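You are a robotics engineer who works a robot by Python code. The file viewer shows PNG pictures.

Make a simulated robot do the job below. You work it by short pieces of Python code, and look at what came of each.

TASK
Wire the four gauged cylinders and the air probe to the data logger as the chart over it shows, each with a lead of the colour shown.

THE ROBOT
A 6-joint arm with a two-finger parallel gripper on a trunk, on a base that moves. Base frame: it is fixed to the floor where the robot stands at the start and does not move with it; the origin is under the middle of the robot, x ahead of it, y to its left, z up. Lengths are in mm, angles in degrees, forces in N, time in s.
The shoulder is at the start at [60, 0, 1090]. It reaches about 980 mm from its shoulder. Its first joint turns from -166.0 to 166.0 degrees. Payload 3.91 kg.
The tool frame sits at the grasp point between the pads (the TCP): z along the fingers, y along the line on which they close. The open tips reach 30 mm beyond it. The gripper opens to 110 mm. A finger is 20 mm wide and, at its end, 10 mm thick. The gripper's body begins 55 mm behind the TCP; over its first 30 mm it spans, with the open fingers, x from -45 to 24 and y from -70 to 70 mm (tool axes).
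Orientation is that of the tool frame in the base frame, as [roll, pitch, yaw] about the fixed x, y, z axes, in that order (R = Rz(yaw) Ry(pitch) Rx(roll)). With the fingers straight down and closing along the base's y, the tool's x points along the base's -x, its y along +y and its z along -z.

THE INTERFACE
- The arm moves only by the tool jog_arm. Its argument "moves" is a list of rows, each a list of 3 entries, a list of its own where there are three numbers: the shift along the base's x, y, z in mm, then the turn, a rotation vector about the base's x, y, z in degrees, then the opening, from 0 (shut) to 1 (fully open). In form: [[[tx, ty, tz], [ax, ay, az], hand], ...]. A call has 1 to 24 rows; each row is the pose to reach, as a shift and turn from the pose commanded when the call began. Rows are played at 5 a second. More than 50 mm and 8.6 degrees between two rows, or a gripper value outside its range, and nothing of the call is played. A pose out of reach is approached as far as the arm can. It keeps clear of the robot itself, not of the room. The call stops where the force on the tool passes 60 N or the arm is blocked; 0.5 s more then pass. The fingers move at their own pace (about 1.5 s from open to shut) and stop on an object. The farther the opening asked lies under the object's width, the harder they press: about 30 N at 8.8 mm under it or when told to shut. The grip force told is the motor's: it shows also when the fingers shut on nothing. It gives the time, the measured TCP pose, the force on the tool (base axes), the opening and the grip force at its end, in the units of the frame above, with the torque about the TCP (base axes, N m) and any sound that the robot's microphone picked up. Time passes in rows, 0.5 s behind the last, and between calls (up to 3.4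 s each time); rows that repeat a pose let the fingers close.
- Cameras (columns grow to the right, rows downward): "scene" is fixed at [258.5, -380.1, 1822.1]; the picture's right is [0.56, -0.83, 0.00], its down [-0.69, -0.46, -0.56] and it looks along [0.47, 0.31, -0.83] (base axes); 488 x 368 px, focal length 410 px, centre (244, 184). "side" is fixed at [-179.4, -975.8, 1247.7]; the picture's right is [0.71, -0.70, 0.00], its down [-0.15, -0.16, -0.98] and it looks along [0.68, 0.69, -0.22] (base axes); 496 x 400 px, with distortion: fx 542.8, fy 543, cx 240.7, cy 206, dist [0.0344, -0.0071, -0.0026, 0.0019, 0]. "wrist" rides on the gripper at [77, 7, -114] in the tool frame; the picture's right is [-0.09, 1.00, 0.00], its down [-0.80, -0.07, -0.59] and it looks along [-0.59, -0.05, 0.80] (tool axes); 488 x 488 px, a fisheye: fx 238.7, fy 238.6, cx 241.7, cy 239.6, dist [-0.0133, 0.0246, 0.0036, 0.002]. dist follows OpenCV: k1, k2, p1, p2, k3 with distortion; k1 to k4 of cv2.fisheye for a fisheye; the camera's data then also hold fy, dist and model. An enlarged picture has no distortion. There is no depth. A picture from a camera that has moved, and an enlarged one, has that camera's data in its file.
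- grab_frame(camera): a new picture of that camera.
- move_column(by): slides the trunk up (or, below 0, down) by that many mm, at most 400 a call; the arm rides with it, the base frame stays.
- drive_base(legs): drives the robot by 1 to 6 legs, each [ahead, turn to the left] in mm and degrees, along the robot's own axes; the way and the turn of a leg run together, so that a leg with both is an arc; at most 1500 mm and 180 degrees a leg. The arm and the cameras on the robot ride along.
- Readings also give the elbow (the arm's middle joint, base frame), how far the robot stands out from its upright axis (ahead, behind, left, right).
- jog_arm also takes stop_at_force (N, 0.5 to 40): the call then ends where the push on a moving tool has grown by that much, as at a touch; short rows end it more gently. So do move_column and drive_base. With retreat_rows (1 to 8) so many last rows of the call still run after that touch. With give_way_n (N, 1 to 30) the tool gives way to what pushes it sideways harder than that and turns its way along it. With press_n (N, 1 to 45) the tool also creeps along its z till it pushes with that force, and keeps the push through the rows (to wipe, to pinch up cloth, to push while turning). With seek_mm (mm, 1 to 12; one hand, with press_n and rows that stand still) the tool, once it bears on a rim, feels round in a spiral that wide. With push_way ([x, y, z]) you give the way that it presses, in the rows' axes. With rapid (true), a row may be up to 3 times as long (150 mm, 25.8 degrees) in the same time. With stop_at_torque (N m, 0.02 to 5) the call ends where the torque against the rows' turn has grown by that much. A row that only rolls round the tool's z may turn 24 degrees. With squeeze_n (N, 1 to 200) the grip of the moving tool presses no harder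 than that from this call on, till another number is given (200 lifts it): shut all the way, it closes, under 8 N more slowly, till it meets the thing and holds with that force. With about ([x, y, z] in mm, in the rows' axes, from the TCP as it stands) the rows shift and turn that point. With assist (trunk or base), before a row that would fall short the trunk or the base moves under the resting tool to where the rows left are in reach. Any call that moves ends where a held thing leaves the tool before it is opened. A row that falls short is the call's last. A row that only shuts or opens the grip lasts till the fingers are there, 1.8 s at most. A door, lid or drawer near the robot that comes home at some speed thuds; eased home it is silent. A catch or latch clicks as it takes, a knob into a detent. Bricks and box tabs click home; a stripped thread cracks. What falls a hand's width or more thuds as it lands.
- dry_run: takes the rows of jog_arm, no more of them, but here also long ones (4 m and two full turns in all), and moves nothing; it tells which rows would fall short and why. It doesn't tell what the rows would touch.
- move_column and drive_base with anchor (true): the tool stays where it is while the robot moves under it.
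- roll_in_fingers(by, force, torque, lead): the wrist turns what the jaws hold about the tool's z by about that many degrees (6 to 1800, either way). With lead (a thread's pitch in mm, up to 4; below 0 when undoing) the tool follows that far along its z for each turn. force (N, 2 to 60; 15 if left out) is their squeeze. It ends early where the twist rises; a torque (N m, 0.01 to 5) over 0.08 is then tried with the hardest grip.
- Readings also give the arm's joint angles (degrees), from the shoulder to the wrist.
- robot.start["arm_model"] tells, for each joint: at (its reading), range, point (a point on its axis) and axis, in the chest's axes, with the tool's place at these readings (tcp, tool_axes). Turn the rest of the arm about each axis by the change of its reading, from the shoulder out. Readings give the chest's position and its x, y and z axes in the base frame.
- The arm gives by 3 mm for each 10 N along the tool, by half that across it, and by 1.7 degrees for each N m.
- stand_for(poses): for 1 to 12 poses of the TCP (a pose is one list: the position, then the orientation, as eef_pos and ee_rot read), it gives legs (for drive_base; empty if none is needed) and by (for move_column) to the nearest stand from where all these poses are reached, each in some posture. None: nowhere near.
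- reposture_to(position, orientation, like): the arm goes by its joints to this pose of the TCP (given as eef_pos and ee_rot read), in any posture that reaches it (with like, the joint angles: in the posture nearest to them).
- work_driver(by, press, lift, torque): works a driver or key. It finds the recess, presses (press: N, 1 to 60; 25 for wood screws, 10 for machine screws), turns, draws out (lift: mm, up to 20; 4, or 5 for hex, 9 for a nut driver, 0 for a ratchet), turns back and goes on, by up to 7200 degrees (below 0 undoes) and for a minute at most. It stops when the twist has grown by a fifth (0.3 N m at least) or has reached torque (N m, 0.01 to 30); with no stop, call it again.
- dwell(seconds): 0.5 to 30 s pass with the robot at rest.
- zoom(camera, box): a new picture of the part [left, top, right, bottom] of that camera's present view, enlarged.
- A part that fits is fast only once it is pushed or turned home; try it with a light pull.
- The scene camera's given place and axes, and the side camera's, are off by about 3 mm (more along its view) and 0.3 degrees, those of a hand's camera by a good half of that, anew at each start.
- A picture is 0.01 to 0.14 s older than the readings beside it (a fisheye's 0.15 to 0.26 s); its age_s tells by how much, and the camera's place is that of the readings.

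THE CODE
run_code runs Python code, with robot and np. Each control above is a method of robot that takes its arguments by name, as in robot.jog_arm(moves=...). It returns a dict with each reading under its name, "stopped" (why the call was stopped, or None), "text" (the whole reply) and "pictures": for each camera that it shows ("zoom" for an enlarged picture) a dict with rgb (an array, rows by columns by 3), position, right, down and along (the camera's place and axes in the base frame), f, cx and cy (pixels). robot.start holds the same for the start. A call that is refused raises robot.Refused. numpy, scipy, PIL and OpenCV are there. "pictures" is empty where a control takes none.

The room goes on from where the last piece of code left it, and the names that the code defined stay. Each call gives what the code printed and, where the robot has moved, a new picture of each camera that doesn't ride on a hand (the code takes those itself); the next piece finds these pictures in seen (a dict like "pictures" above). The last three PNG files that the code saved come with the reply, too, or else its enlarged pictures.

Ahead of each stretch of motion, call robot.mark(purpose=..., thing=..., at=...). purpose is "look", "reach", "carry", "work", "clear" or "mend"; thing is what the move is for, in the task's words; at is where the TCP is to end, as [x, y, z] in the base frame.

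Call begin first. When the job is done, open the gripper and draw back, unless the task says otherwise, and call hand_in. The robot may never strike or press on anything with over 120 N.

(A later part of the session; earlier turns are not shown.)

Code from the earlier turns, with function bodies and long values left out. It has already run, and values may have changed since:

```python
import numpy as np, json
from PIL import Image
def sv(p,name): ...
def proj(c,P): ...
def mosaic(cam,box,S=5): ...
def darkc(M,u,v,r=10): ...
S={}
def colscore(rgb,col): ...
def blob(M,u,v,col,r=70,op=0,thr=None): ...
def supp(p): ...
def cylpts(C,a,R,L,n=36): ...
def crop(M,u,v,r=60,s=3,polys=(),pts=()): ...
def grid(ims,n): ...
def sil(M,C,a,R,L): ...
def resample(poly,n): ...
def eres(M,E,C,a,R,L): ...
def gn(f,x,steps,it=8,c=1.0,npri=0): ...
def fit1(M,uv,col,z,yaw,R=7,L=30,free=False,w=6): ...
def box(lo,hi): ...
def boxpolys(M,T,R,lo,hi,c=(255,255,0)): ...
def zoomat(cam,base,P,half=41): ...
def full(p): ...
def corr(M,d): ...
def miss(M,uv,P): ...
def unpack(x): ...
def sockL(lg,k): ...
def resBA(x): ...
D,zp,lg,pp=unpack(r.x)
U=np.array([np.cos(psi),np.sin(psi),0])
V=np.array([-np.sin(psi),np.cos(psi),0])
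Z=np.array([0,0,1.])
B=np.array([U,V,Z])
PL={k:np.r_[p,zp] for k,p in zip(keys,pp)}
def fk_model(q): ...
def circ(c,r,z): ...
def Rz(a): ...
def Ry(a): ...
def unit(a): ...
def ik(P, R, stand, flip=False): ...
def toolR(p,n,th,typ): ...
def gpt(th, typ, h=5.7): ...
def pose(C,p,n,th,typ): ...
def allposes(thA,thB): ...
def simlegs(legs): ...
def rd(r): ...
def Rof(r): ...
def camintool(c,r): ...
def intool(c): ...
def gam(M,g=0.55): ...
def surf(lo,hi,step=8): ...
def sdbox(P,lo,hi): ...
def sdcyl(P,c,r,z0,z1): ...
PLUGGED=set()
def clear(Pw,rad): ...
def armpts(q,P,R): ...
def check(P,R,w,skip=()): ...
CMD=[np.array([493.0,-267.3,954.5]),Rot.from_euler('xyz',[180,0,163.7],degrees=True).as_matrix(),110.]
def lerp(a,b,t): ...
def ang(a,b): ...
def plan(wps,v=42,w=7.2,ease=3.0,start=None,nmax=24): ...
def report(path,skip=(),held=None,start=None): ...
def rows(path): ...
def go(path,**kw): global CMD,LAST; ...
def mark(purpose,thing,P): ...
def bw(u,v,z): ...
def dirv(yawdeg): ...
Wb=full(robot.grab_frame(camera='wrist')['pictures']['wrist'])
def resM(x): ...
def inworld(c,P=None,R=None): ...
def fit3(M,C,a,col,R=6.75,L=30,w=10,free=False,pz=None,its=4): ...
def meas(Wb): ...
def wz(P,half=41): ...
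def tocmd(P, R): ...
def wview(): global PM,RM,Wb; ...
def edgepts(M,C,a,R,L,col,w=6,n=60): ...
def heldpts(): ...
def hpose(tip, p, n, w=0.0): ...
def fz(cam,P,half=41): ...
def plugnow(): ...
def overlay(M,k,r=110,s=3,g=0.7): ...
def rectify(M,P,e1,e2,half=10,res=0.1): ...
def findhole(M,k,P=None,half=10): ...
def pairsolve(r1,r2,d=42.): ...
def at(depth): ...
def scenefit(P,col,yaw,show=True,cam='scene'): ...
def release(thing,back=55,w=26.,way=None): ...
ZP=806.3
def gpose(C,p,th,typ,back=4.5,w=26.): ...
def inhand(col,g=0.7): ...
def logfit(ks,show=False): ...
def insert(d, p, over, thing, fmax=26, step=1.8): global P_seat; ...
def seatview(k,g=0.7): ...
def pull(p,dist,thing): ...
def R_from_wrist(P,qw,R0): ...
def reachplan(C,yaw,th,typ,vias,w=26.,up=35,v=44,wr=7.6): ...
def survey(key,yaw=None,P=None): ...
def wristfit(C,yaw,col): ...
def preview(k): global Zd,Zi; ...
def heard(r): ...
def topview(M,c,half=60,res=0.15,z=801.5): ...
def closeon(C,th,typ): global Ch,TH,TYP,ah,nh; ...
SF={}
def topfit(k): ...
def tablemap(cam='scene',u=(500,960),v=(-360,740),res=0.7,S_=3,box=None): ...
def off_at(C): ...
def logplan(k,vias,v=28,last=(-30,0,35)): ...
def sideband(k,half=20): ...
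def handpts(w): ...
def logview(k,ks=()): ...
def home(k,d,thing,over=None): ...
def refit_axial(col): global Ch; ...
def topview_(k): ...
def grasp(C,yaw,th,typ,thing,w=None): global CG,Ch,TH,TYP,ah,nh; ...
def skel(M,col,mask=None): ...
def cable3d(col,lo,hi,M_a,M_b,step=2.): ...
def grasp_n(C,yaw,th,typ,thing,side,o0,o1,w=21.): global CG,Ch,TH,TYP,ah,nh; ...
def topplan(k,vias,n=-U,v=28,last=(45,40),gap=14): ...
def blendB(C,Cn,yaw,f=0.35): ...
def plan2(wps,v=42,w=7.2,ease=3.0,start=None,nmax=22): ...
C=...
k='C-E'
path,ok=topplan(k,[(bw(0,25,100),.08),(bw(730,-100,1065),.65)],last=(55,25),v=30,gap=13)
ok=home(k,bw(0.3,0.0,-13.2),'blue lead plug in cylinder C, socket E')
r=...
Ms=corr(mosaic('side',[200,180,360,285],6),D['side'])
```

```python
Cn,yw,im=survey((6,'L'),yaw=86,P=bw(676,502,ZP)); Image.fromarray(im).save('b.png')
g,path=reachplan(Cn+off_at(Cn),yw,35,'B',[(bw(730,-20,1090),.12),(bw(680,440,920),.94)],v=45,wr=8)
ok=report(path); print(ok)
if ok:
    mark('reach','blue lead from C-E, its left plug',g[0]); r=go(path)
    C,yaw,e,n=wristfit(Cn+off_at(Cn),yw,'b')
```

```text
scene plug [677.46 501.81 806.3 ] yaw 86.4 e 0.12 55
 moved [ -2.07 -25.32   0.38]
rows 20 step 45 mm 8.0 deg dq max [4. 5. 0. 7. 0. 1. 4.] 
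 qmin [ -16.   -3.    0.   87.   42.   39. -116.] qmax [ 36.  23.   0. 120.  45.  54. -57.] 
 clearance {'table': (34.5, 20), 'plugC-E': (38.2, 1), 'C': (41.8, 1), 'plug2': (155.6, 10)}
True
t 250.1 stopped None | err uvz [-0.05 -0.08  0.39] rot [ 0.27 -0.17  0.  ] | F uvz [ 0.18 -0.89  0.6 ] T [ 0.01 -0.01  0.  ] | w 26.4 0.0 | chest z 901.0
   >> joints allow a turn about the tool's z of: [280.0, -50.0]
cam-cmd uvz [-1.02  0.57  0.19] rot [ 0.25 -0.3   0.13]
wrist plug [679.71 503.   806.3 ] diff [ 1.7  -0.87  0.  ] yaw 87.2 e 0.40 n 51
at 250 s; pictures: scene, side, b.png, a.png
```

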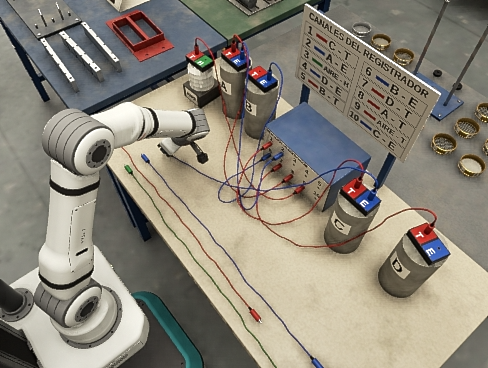

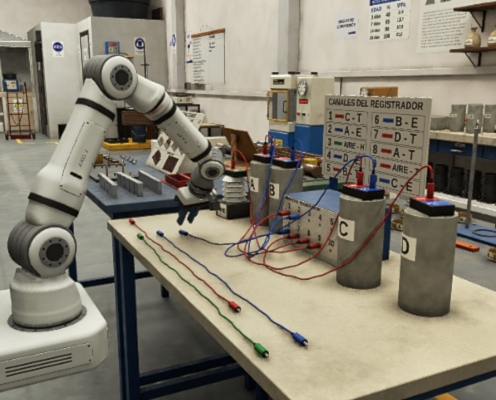

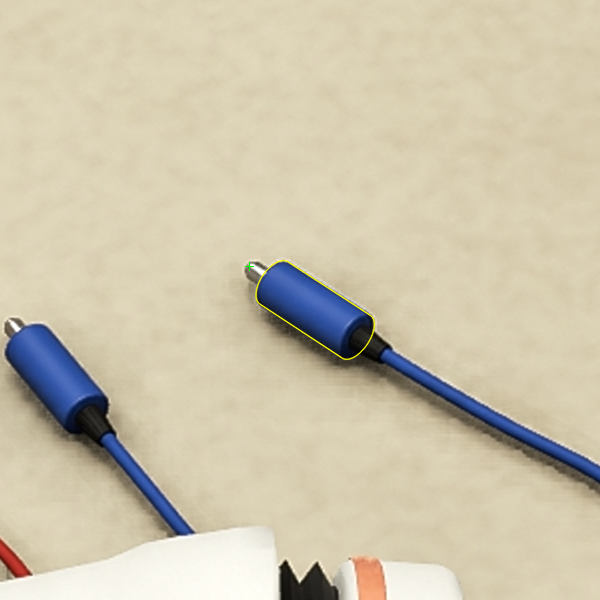

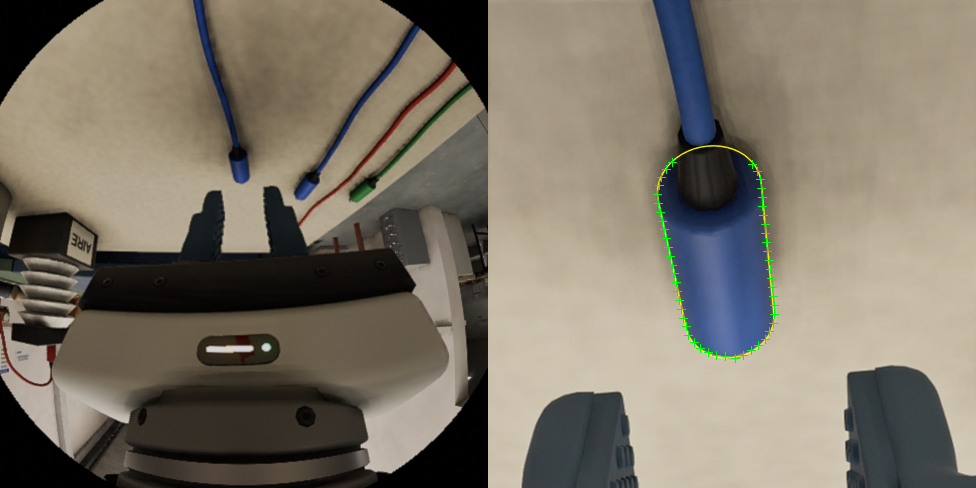

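```python
C=blendB(C,Cn+off_at(Cn),yaw)
r=grasp(C,yaw,35,'B','blue lead from C-E, its left plug')
Zh,im0=inhand('b'); Image.fromarray(im0).save('c.png')
k=10
path,ok=logplan(k,[(bw(10,-15,80),.1),(bw(790,320,975),.7),(bw(838,140,945),.95)],last=(-8,3,40),v=33)
if ok and 11.5<r['width']<14:
    mark('carry','blue lead plug to logger channel 10',hpose(S[k]+9*U,U,Z)[0])
    r=go(path); d=logview(k)
    sv(fz('side',bw(830,130,900),half=70),'c.png')
```

```text
t 251.9 stopped None | err uvz [-1.11 -0.05  0.79] rot [ 0.33  0.02 -0.25] | F uvz [-1.11  0.17  1.  ] T [-0.01  0.03  0.  ] | w 12.4 30.0 | chest z 901.0
   >> mean force: [-0.09, 0.02, 0.52]
   >> joints allow a turn about the tool's z of: [290.0, -50.0]
cam-cmd uvz [-0.31  0.06  0.76] rot [ 0.19 -0.25 -0.27]
rows 23 step 33 mm 7.3 deg dq max [3. 4. 0. 1. 1. 3. 6.] 
 qmin [ -17.    9.    0.  107.   34.   17. -120.] qmax [ 18.  26.   0. 114.  47.  51. -46.] 
 clearance {'held/logger': (16.6, 23), 'logger': (31.4, 22), 'plug9': (32.3, 20), 'held/plug2': (37.3, 15)}
t 256.6 stopped None | err uvz [-0.6   0.23  0.45] rot [-0.12 -0.35 -0.21] | F uvz [-0.13  0.06 -0.9 ] T [0.02 0.01 0.02] | w 12.5 29.8 | chest z 901.0
   >> joints allow a turn about the tool's z of: [220.0, -130.0]
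cam-cmd uvz [-1.33  0.67 -0.29] rot [-0.3  -0.37 -0.17]
plane hit - tip [18.    0.73  0.11] 0.94
at 257 s; pictures: scene, side, a.png, b.png, c.png
```

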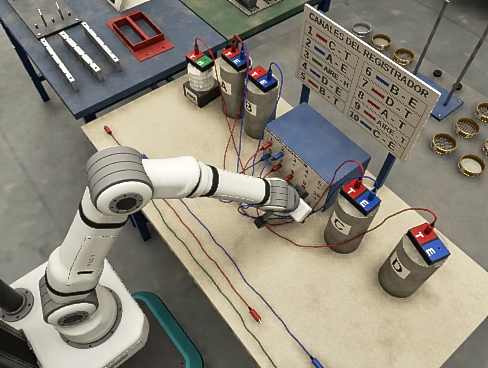

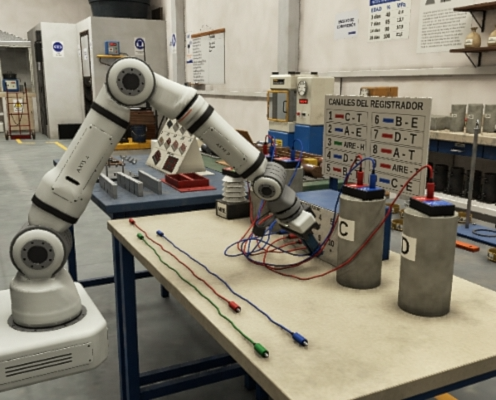

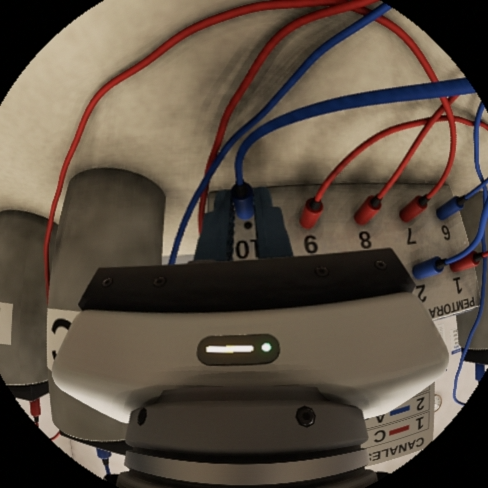

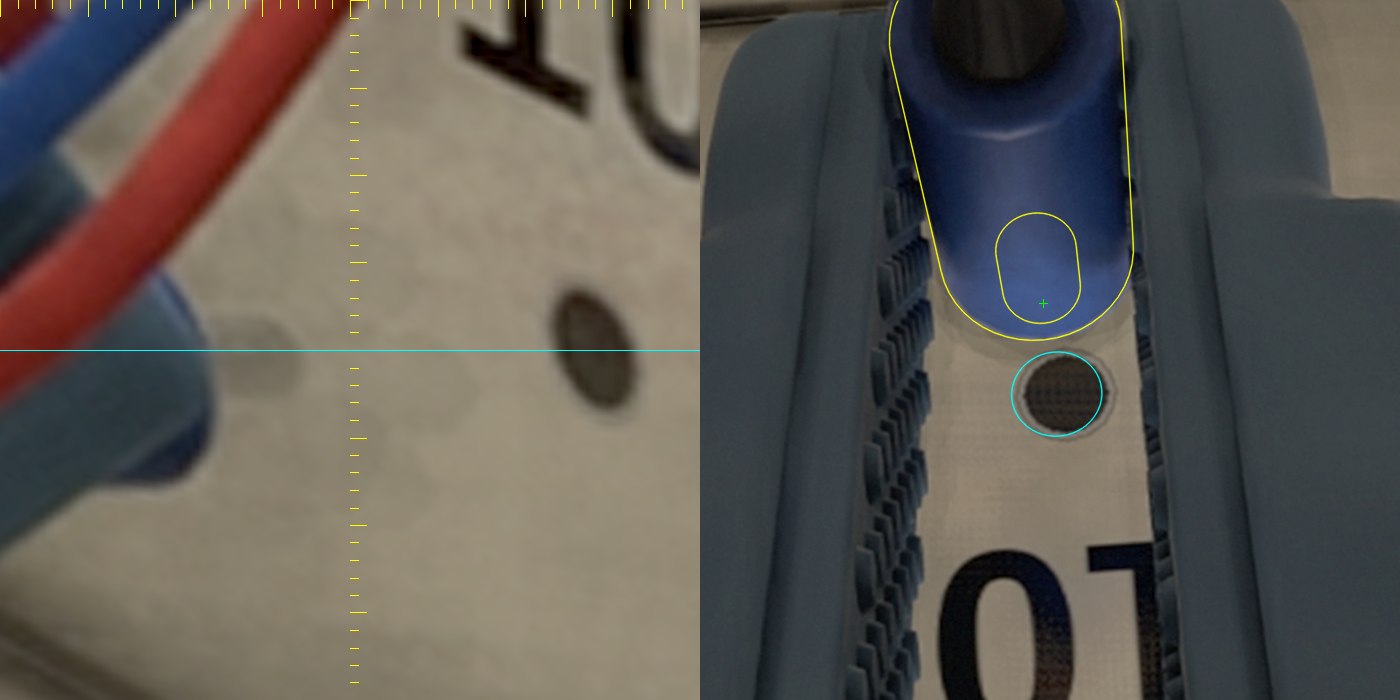

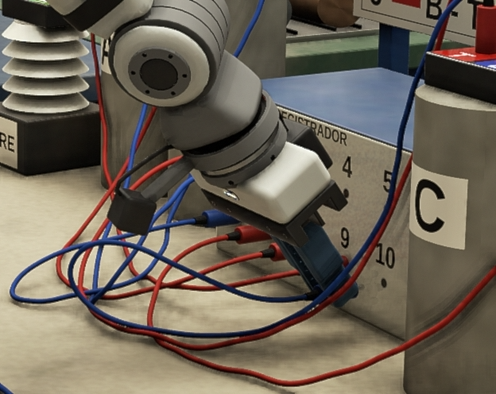

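```python
ok=home(k,bw(17.3,0.75,0.3),'blue lead plug in logger channel 10',over=8.5)
if ok:
    PLUGGED.add(k); r=release('plug in logger channel 10',w=24.)
    wview(); sv(Wb,'b.png'); sv(fz('side',bw(830,130,900),half=70),'c.png')
```

```text
t 260.6 stopped None | err uvz [-8.01 -0.67  1.25] rot [-0.04  0.55 -0.15] | F uvz [-18.05   1.18   0.7 ] T [ 0.05  0.4  -0.01] | w 12.4 30.5 | chest z 900.9
   >> mean force: [-16.24, 6.64, 0.98]
   >> joints allow a turn about the tool's z of: [210.0, -130.0]
   >> heard: snap
depth by reading 9.5
t 261.5 stopped None | err uvz [ 1.91 -0.32  0.05] rot [-0.2  -0.65 -0.17] | F uvz [ 5.35  0.69 -0.5 ] T [ 0.04 -0.09  0.05] | w 12.4 29.9 | chest z 901.5
   >> mean force: [5.45, -0.82, -0.47]
   >> joints allow a turn about the tool's z of: [210.0, -130.0]
pull 5.4 N depth by reading 9.6
cam-cmd uvz [2.19 1.41 0.25] rot [-0.32 -0.61 -0.08]
HOME
t 263.8 stopped None | err uvz [-0.11 -0.7   0.28] rot [ 0.13 -0.15 -0.14] | F uvz [ 0.03 -0.1  -0.3 ] T [-0.   -0.02  0.01] | w 23.8 0.0 | chest z 901.5
   >> joints allow a turn about the tool's z of: [210.0, -130.0]
cam-cmd uvz [-0.24  1.57 -0.93] rot [ 0.13 -0.09 -0.11]
at 264 s; pictures: scene, side, a.png, b.png, c.png
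```

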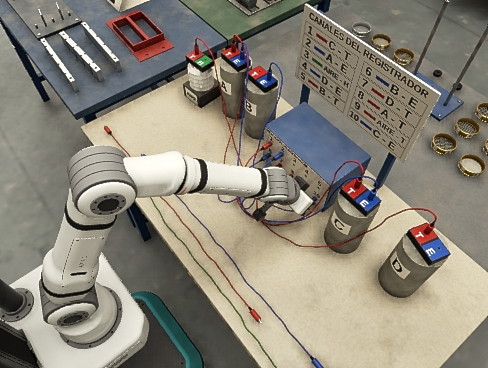

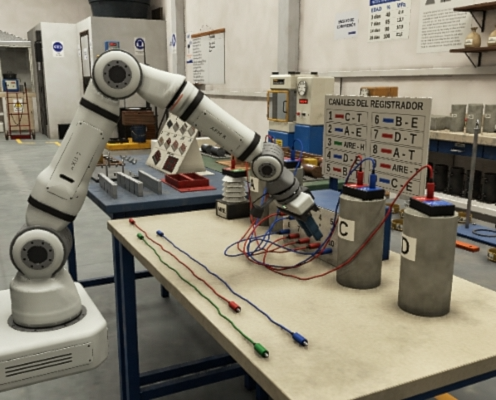

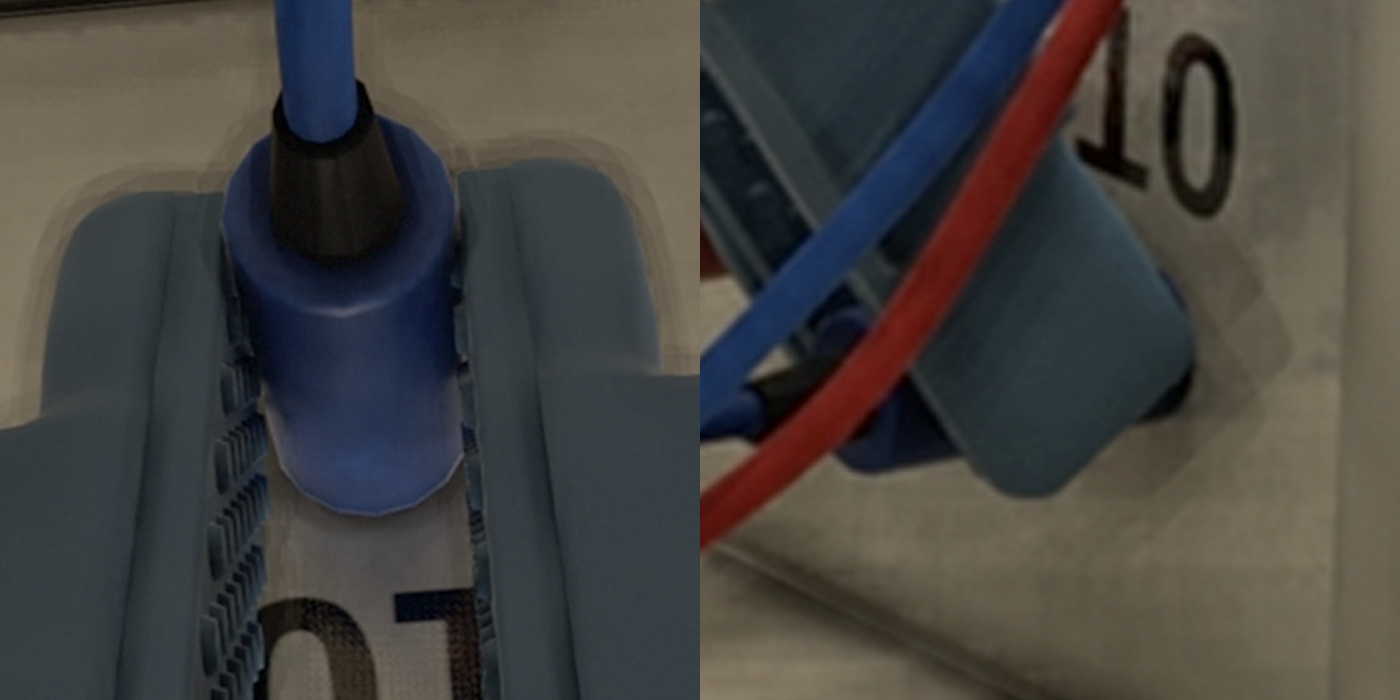

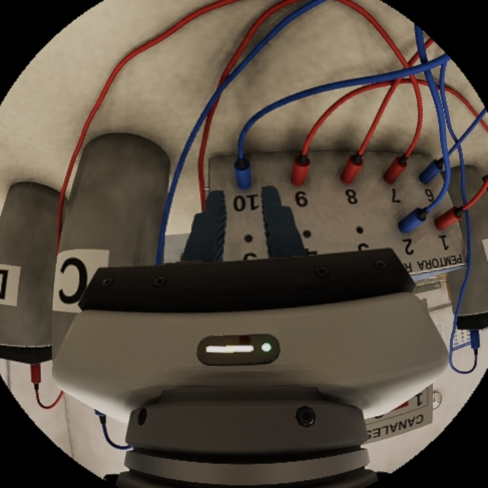

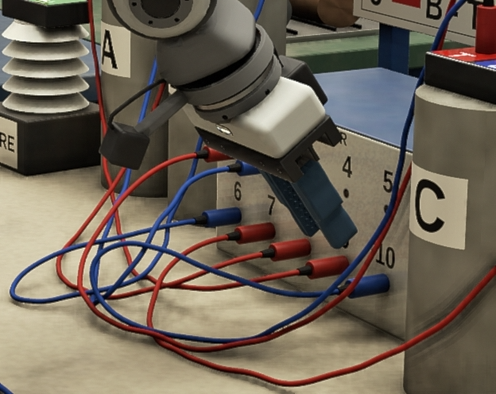

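```python
Cs,ys,im2=scenefit(PL[(8,'R')],'b',-108,cam='side'); print(B@(Cs-PL[(8,'R')])); Image.fromarray(im2).save('b.png')
Cn=Cs+off_at(Cs)+bw(.5,1,0); yw=-108.
g,path=reachplan(Cn,yw,40,'A',[(bw(750,80,940),.15),(bw(625,-190,905),.92)],v=40)
ok=report(path); print(ok)
if ok:
    mark('reach','blue lead for D-E, its right plug',g[0]); r=go(path)
    C,yaw,e,n=wristfit(Cn,yw,'b')
```

```text
side plug [ 615.8  -242.73  806.3 ] yaw -107.9 e 0.2 37
[-0.5  -0.66  0.38]
rows 20 step 33 mm 7.5 deg dq max [2. 4. 0. 4. 6. 1. 3.] 
 qmin [ 18.   8.   0. 105. -63.  22. -78.] qmax [ 41.  23.   0. 117.  26.  34. -37.] 
 clearance {'table': (34.5, 20), 'plug10': (38.5, 1), 'C': (73.5, 3)}
True
t 268.0 stopped None | err uvz [-0.18  0.11  0.29] rot [ 0.08 -0.    0.03] | F uvz [ 0.13 -0.06  0.1 ] T [-0.03 -0.03  0.  ] | w 25.6 0.1 | chest z 902.1
   >> joints allow a turn about the tool's z of: [250.0, -90.0]
cam-cmd uvz [-0.19  0.5   0.64] rot [ 0.08 -0.01  0.14]
wrist plug [ 617.67 -240.74  806.3 ] diff [-1.03  0.37  0.  ] yaw -108.9 e 0.40 n 53
at 268 s; pictures: scene, side, b.png, a.png
```

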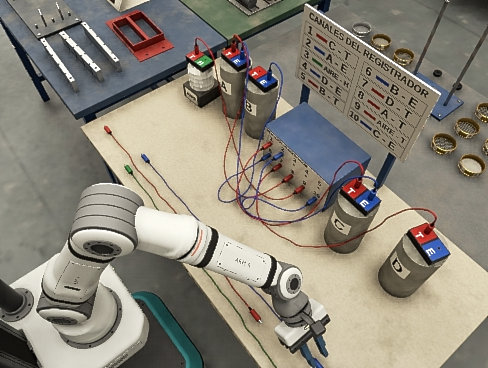

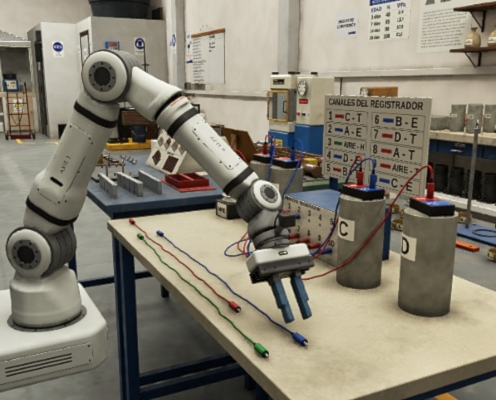

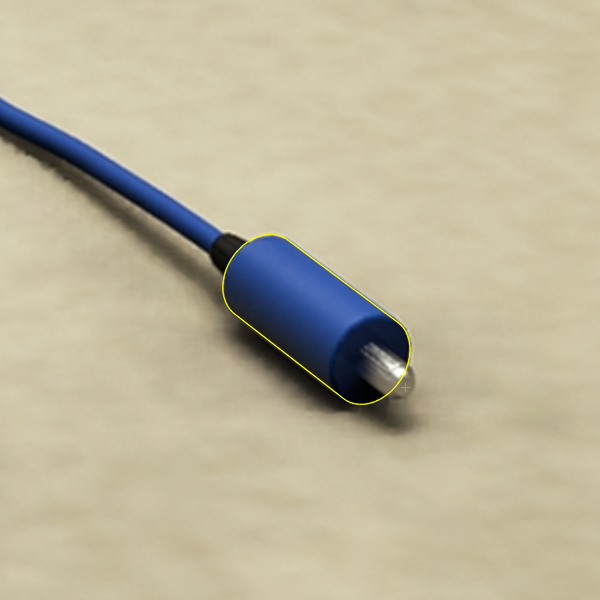

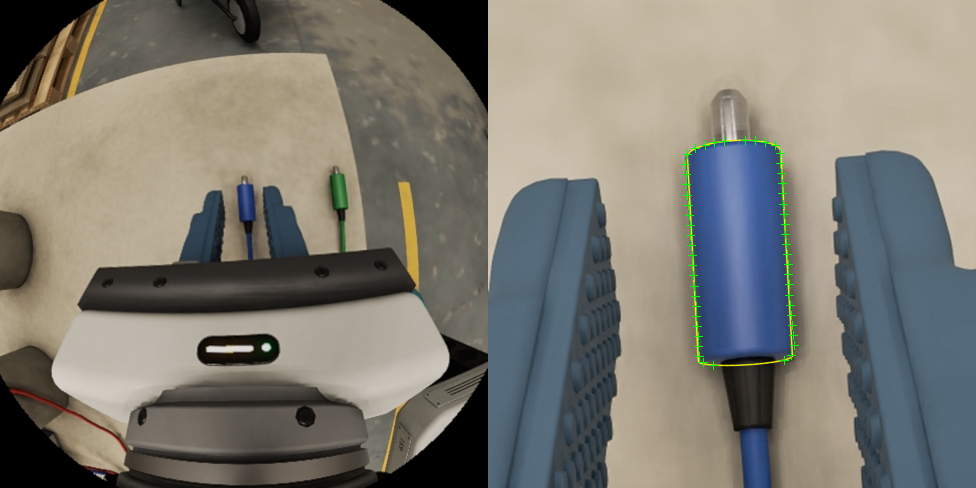

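```python
r=grasp(C,-108.4,40,'A','blue lead for D-E, its right plug')
Image.fromarray(refit_axial('b')).save('c.png')
k='D-E'; S[k]=SF[k]+bw(0.6,2.5,0); nD=unit(-U+0.15*V)
path,ok=topplan(k,[(bw(15,10,100),.08),(bw(730,-215,1060),.65)],n=nD,last=(55,25),v=32,gap=13)
if ok and 11.5<r['width']<14:
    mark('carry','blue lead plug to cylinder D, socket E',hpose(S[k]-9*Z,-Z,nD)[0])
    r=go(path); d=topview_(k)
```

```text
t 270.0 stopped None | err uvz [-0.75 -0.32  0.59] rot [ 0.08  0.15 -0.2 ] | F uvz [0.03 0.22 0.5 ] T [0. 0. 0.] | w 12.5 30.4 | chest z 902.1
   >> mean force: [-0.13, -0.05, 0.84]
   >> joints allow a turn about the tool's z of: [240.0, -100.0]
cam-cmd uvz [0.55 0.01 1.12] rot [0.11 0.1  0.  ]
axial refit 0.15 from 23 points
rows 24 step 31 mm 7.6 deg dq max [1. 4. 0. 6. 7. 1. 2.] 
 qmin [ 40.  16.   0.  51. -69.  32. -71.] qmax [ 45.  41.   0. 113.  35.  48. -46.] 
 clearance {'held/D': (13.1, 23), 'plugD-T': (23.3, 22), 'D': (40.5, 20), 'C': (170.4, 6)}
t 275.2 stopped None | err uvz [ 0.2  -0.06 -0.44] rot [-0.26  0.07 -0.13] | F uvz [ 0.41 -0.29 -0.1 ] T [0.03 0.01 0.  ] | w 12.5 29.5 | chest z 902.1
   >> joints allow a turn about the tool's z of: [210.0, -120.0]
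cam-cmd uvz [ 0.03 -0.34 -0.42] rot [-0.42  0.12 -0.04]
plane hit - tip [  1.69  -0.03 -13.  ] 0.92
side lateral axis [ 0.68 -0.73  0.  ]
at 275 s; pictures: scene, side, c.png, a.png, b.png
```

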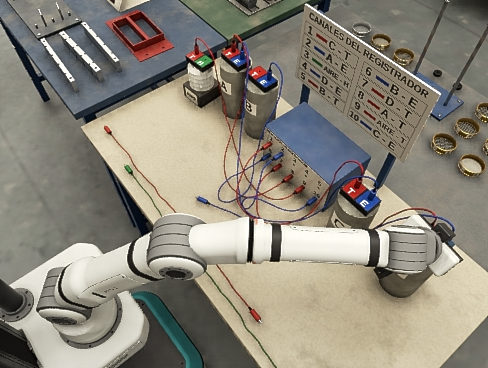

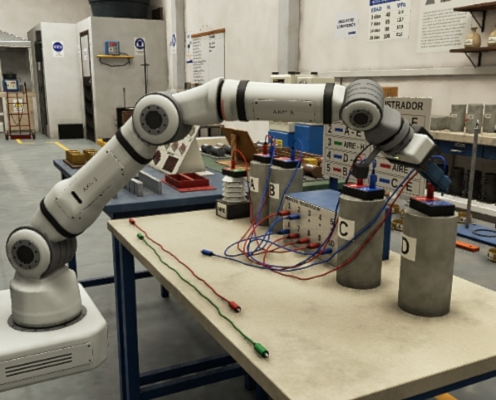

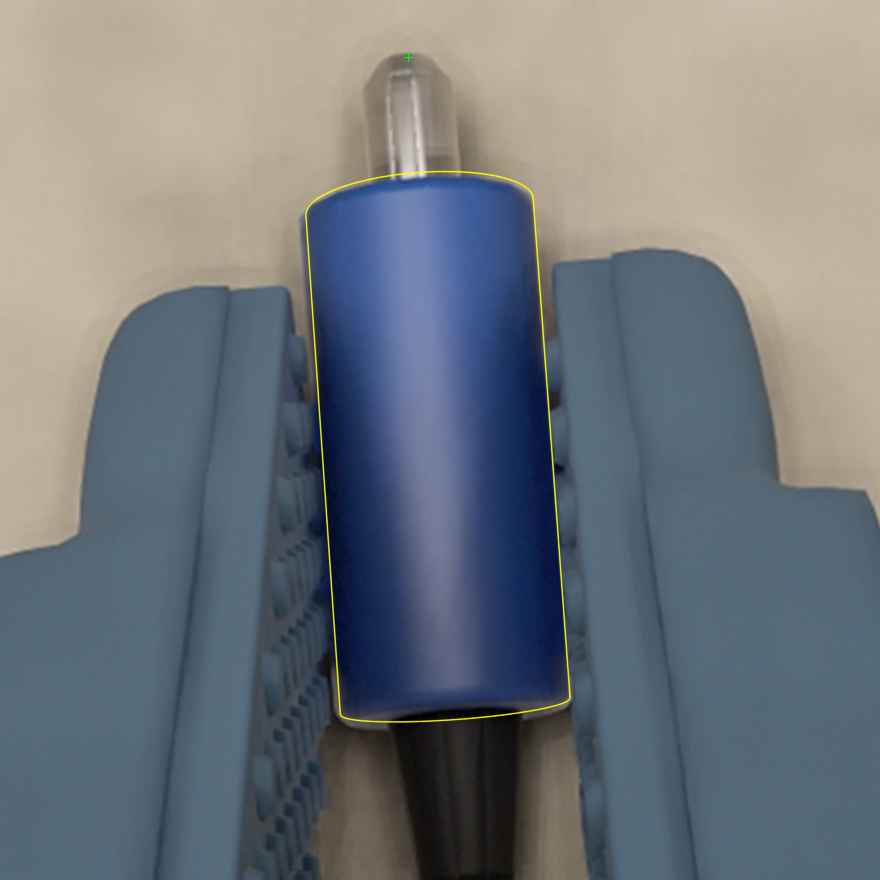

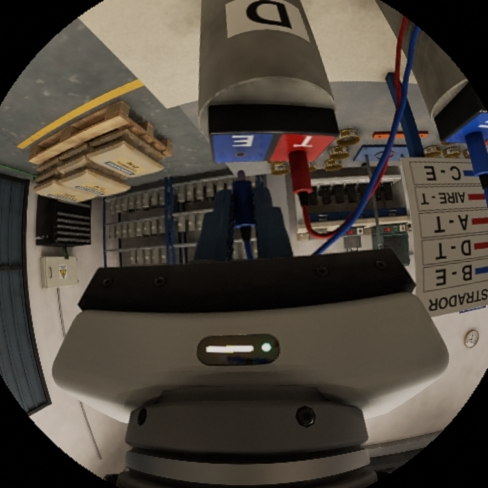

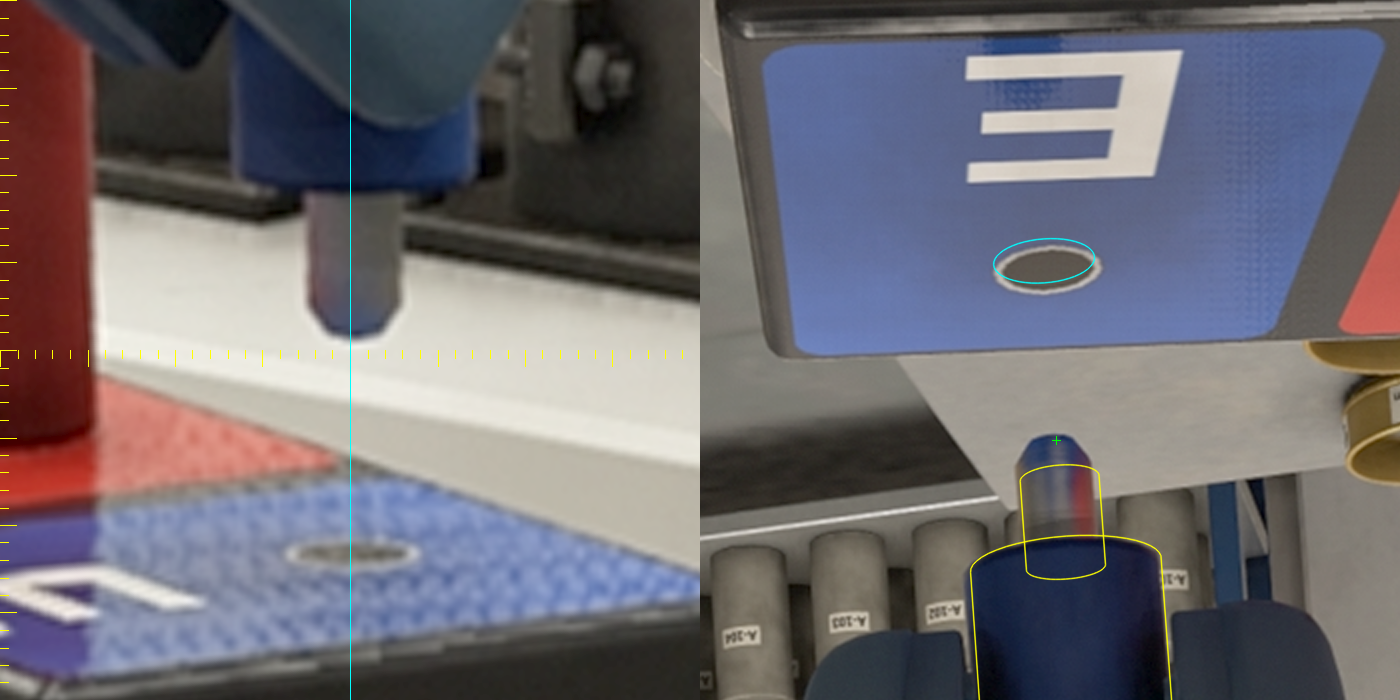

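```python
print(k)
ok=home(k,bw(0.3,0.35,-12.4),'blue lead plug in cylinder D, socket E')
print(ok)
if ok:
    PLUGGED.add(k); release('plug in cylinder D, socket E')
    im,MM=tablemap(); sv(im,'map.png')
```

```text
D-E
t 278.7 stopped None | err uvz [-1.52 -0.56 10.26] rot [-0.5  -1.51 -0.24] | F uvz [ 3.94 -1.77 17.7 ] T [-0.07 -0.44 -0.02] | w 12.5 30.2 | chest z 901.7
   >> mean force: [3.0, -2.38, 17.43]
   >> joints allow a turn about the tool's z of: [220.0, -120.0]
   >> heard: snap
depth by reading 10.2
t 279.8 stopped None | err uvz [-1.01  0.45 -1.  ] rot [ 0.01  0.13 -0.13] | F uvz [ 0.82 -0.89 -2.7 ] T [-0.04  0.02 -0.05] | w 12.5 30.3 | chest z 901.3
   >> mean force: [0.67, -2.01, -2.4]
   >> joints allow a turn about the tool's z of: [220.0, -120.0]
pull 2.4 N depth by reading 8.5
cam-cmd uvz [ 0.06  0.27 -1.54] rot [-0.26  0.03 -0.15]
HOME
True
t 281.4 stopped None | err uvz [-0.18 -0.02  0.24] rot [-0.01  0.03 -0.23] | F uvz [-0.34  0.41 -0.5 ] T [ 0.01 -0.01  0.  ] | w 26.0 0.0 | chest z 901.4
   >> joints allow a turn about the tool's z of: [220.0, -120.0]
Traceback (most recent call last):
  File "code94", line 6, in <module>
    im,MM=tablemap(); sv(im,'map.png')
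                      ~~^^^^^^^^^^^^^^
  File "code1", line 9, in sv
    Image.fromarray(np.asarray(p['rgb']).astype(np.uint8)).save(name)
                               ~^^^^^^^
IndexError: only integers, slices (`:`), ellipsis (`...`), numpy.newaxis (`None`) and integer or boolean arrays are valid indices
at 281 s; pictures: scene, side, a.png
```

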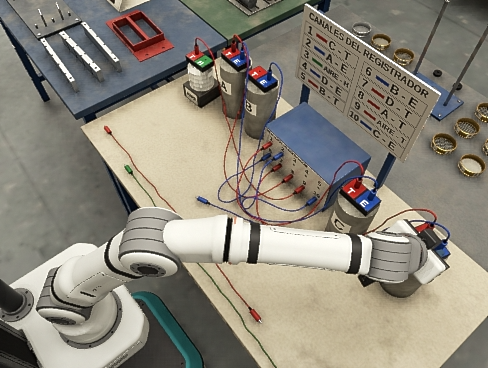

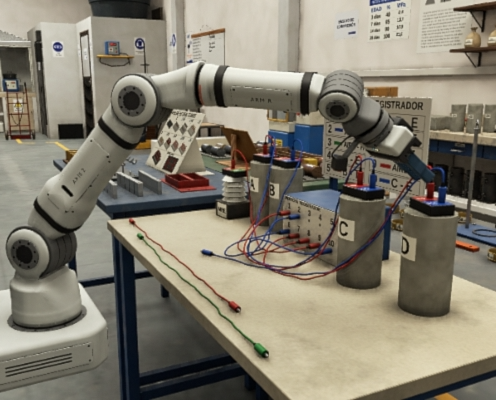

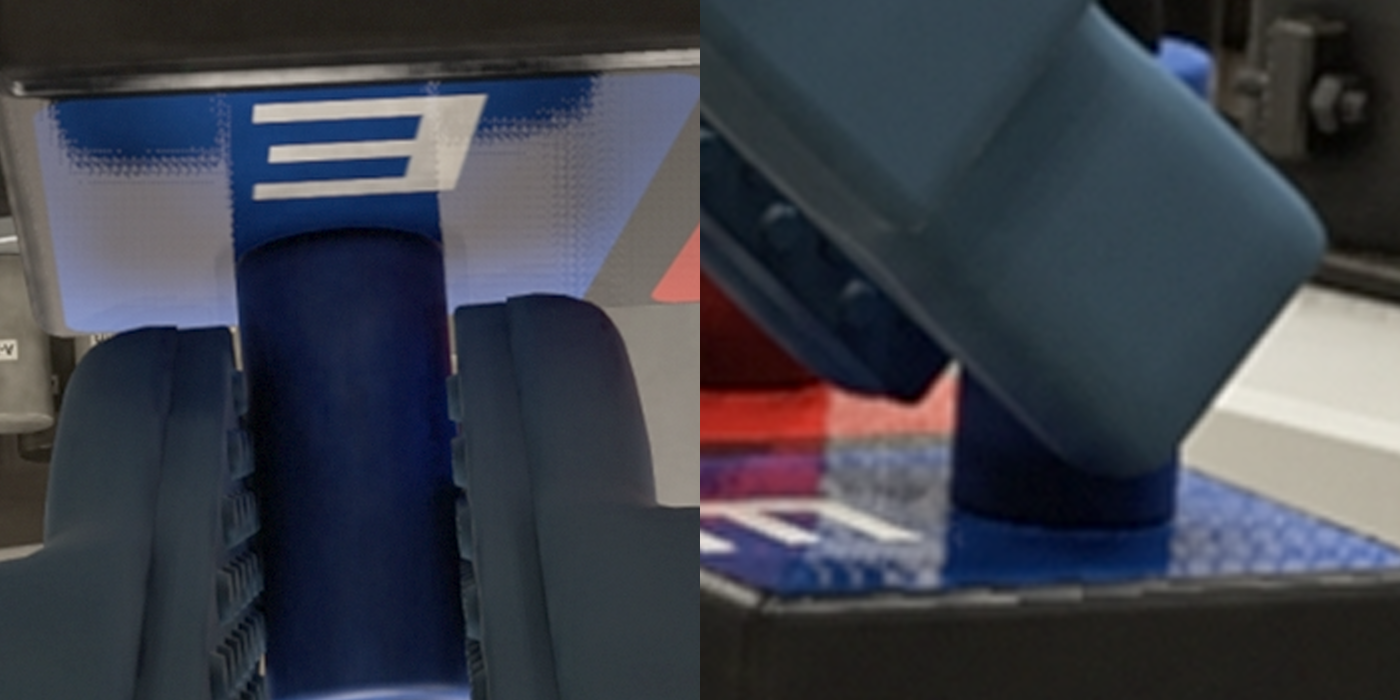

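```python
import inspect
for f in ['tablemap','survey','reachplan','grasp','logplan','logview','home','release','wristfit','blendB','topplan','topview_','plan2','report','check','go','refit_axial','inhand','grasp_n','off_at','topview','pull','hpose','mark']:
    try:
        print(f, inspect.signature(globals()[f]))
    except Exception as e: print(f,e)
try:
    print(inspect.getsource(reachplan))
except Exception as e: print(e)
im,MM=tablemap()
print(type(im), getattr(im,'shape',None), getattr(im,'size',None))
print(PLUGGED)
print({kk:np.round(B@(v if not isinstance(v,(tuple,list)) else v[0]),1) for kk,v in PL.items()})
```

```text
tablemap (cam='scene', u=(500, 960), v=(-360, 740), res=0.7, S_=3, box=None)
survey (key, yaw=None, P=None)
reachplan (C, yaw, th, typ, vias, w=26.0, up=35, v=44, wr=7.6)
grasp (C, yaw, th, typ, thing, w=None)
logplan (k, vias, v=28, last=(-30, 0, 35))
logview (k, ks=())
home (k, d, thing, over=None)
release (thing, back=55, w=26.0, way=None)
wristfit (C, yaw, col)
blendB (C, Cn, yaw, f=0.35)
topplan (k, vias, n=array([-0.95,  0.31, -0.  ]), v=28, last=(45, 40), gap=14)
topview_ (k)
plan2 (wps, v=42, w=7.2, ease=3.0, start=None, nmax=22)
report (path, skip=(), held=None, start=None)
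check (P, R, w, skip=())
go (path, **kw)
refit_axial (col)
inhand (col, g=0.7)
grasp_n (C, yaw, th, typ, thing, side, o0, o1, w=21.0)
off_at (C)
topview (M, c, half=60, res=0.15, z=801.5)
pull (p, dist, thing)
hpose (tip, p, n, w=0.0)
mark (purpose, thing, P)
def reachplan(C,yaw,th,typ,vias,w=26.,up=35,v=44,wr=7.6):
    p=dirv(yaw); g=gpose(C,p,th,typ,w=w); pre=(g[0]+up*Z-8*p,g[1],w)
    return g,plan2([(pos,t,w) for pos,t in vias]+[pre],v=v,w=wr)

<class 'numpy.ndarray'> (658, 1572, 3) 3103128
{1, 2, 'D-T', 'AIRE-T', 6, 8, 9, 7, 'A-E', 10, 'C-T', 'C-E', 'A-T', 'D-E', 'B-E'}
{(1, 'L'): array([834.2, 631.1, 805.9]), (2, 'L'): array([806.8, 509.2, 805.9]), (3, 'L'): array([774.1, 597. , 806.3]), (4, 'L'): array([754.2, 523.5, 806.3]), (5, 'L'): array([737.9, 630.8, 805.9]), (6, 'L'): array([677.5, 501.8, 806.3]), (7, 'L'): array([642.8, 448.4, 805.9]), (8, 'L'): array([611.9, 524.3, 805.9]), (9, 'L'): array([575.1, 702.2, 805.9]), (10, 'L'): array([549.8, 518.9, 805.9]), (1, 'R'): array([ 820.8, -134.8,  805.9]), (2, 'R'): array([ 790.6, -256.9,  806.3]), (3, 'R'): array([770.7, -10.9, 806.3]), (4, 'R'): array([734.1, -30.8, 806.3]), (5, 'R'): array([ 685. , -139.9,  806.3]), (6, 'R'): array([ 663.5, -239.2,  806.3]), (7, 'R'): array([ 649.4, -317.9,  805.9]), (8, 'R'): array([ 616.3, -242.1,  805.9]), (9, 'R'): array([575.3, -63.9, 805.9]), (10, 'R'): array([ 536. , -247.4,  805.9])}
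at 281 s; pictures: 626_zoom.png, 627_zoom.png, 628_zoom.png
```

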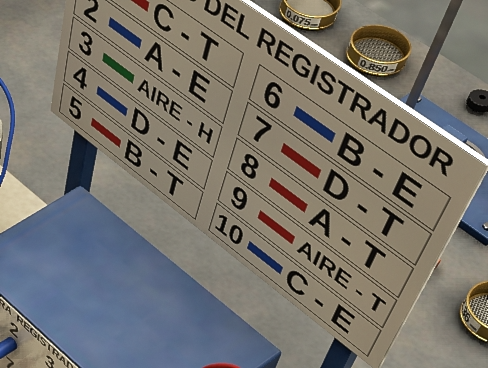

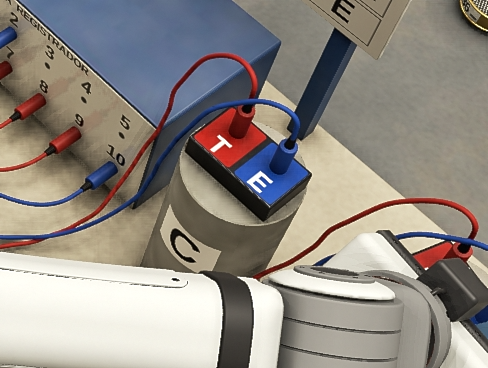

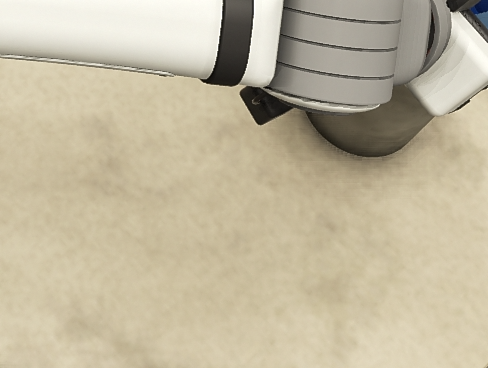

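```python
Image.fromarray(im.astype(np.uint8)).save('map.png')
```

```text
at 281 s; pictures: map.png
```

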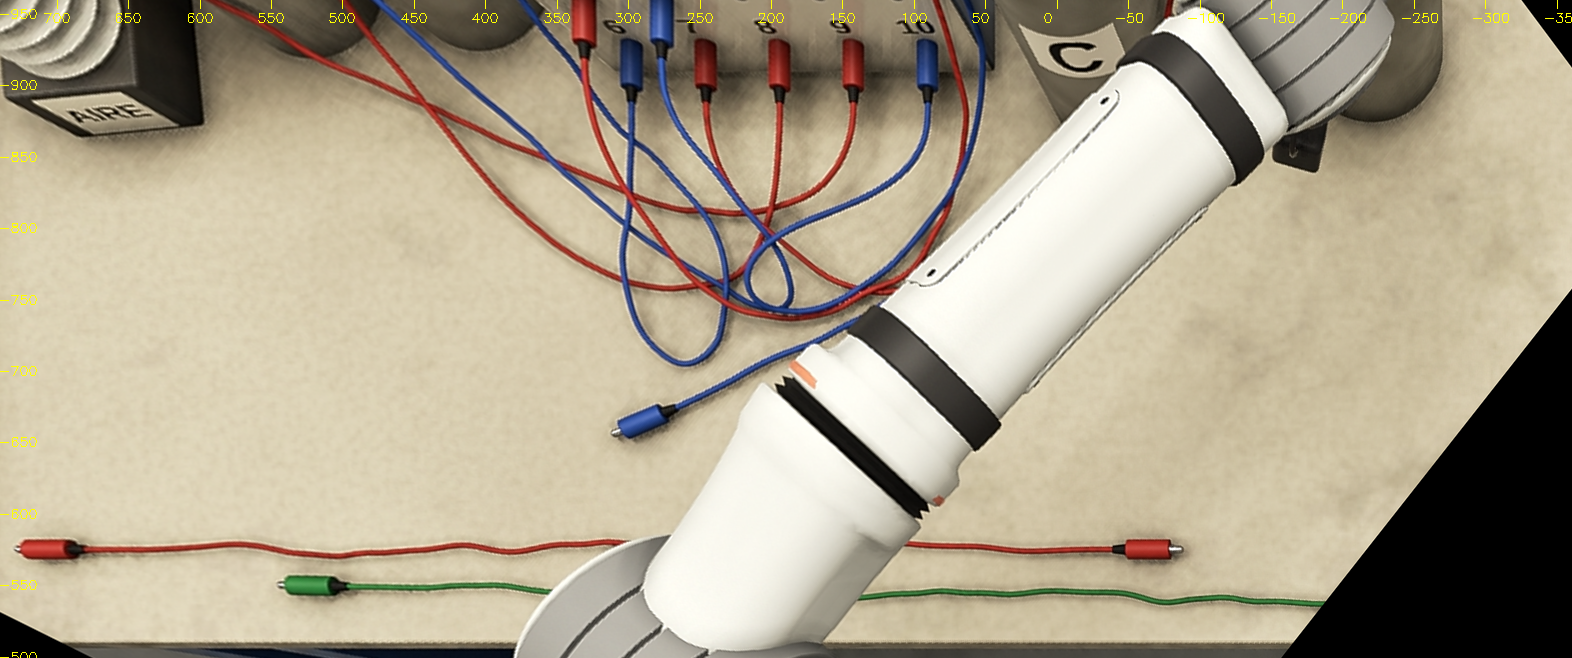

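```python
Cn,yaw,im=survey((8,'L'),94,bw(665,290,806.3))
Image.fromarray(np.asarray(im).astype(np.uint8)).save('a.png')
print(B@CMD[0], B@CMD[1])
g,path=reachplan(Cn+off_at(Cn),yaw,35,'B',[(bw(800,-150,1110),.2),(bw(700,120,1010),.65)],w=26,v=44)
print(report(path))
for p_ in path: print(np.round(B@p_[0]), np.round(B@p_[1][:,2],2))
print(B@g[0],B@g[1])
```

```text
scene plug [664.38 287.62 806.3 ] yaw 94.9 e 0.18 56
 moved [  52.49 -236.71    0.38]
[ 865.26 -230.16 1090.86] [[-0.63  0.15  0.76]
 [ 0.1   0.99 -0.11]
 [-0.77  0.   -0.64]]
rows 21 step 43 mm 7.7 deg dq max [3. 5. 0. 6. 0. 2. 7.] 
 qmin [   9.    6.    0.   60.   32.   47. -138.] qmax [ 44.  34.   0. 113.  36.  69. -50.] 
 clearance {'table': (34.5, 21), 'plugD-E': (37.3, 1), 'D': (47.4, 2), 'C': (62.7, 7)}
True
[ 858. -221. 1093.] [ 0.75 -0.1  -0.65]
[ 842. -202. 1097.] [ 0.74 -0.08 -0.67]
[ 819. -170. 1101.] [ 0.71 -0.04 -0.7 ]
[ 799. -133. 1097.] [ 0.68  0.01 -0.73]
[ 782.  -95. 1087.] [ 0.65  0.07 -0.76]
[ 766.  -57. 1075.] [ 0.61  0.12 -0.78]
[ 752.  -20. 1062.] [ 0.56  0.18 -0.81]
[ 739.   16. 1048.] [ 0.51  0.23 -0.83]
[ 727.   49. 1033.] [ 0.46  0.29 -0.84]
[ 717.   81. 1018.] [ 0.4   0.33 -0.85]
[ 708.  110. 1001.] [ 0.33  0.38 -0.86]
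[700. 137. 983.] [ 0.26  0.42 -0.87]
[694. 163. 964.] [ 0.18  0.46 -0.87]
[689. 186. 943.] [ 0.1   0.49 -0.87]
[685. 209. 921.] [ 0.01  0.51 -0.86]
[681. 232. 899.] [-0.08  0.52 -0.85]
[677. 251. 880.] [-0.16  0.53 -0.83]
[675. 263. 869.] [-0.2   0.53 -0.82]
[675. 266. 865.] [-0.22  0.53 -0.82]
[674. 267. 864.] [-0.22  0.53 -0.82]
[674. 267. 864.] [-0.22  0.53 -0.82]
[671.33 274.34 829.41] [[ 0.32 -0.92 -0.22]
 [-0.75 -0.39  0.53]
 [-0.57 -0.   -0.82]]
at 281 s; pictures: a.png
```

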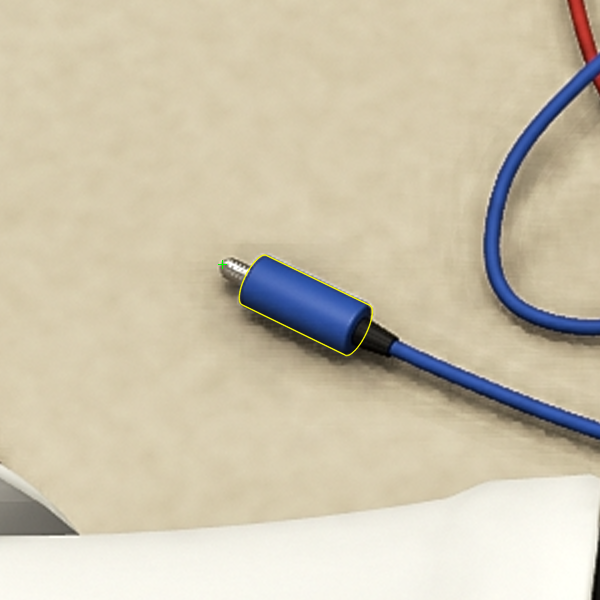

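```python
M=robot.zoom(camera='side',box=[280,120,470,300])['pictures']['zoom']
tips=[p_[0]+30*p_[1][:,2] for p_ in path]
im=crop(M,M['rgb'].shape[1]/2,M['rgb'].shape[0]/2,r=200,s=2,pts=[(proj(M,t)[0],(255,255,0)) for t in tips])
M2=robot.zoom(camera='scene',box=[280,150,480,320])['pictures']['zoom']
im2=crop(M2,M2['rgb'].shape[1]/2,M2['rgb'].shape[0]/2,r=200,s=2,pts=[(proj(M2,t)[0],(255,255,0)) for t in tips])
Image.fromarray(np.hstack([im,im2])).save('a.png')
```

```text
at 281 s; pictures: a.png
```

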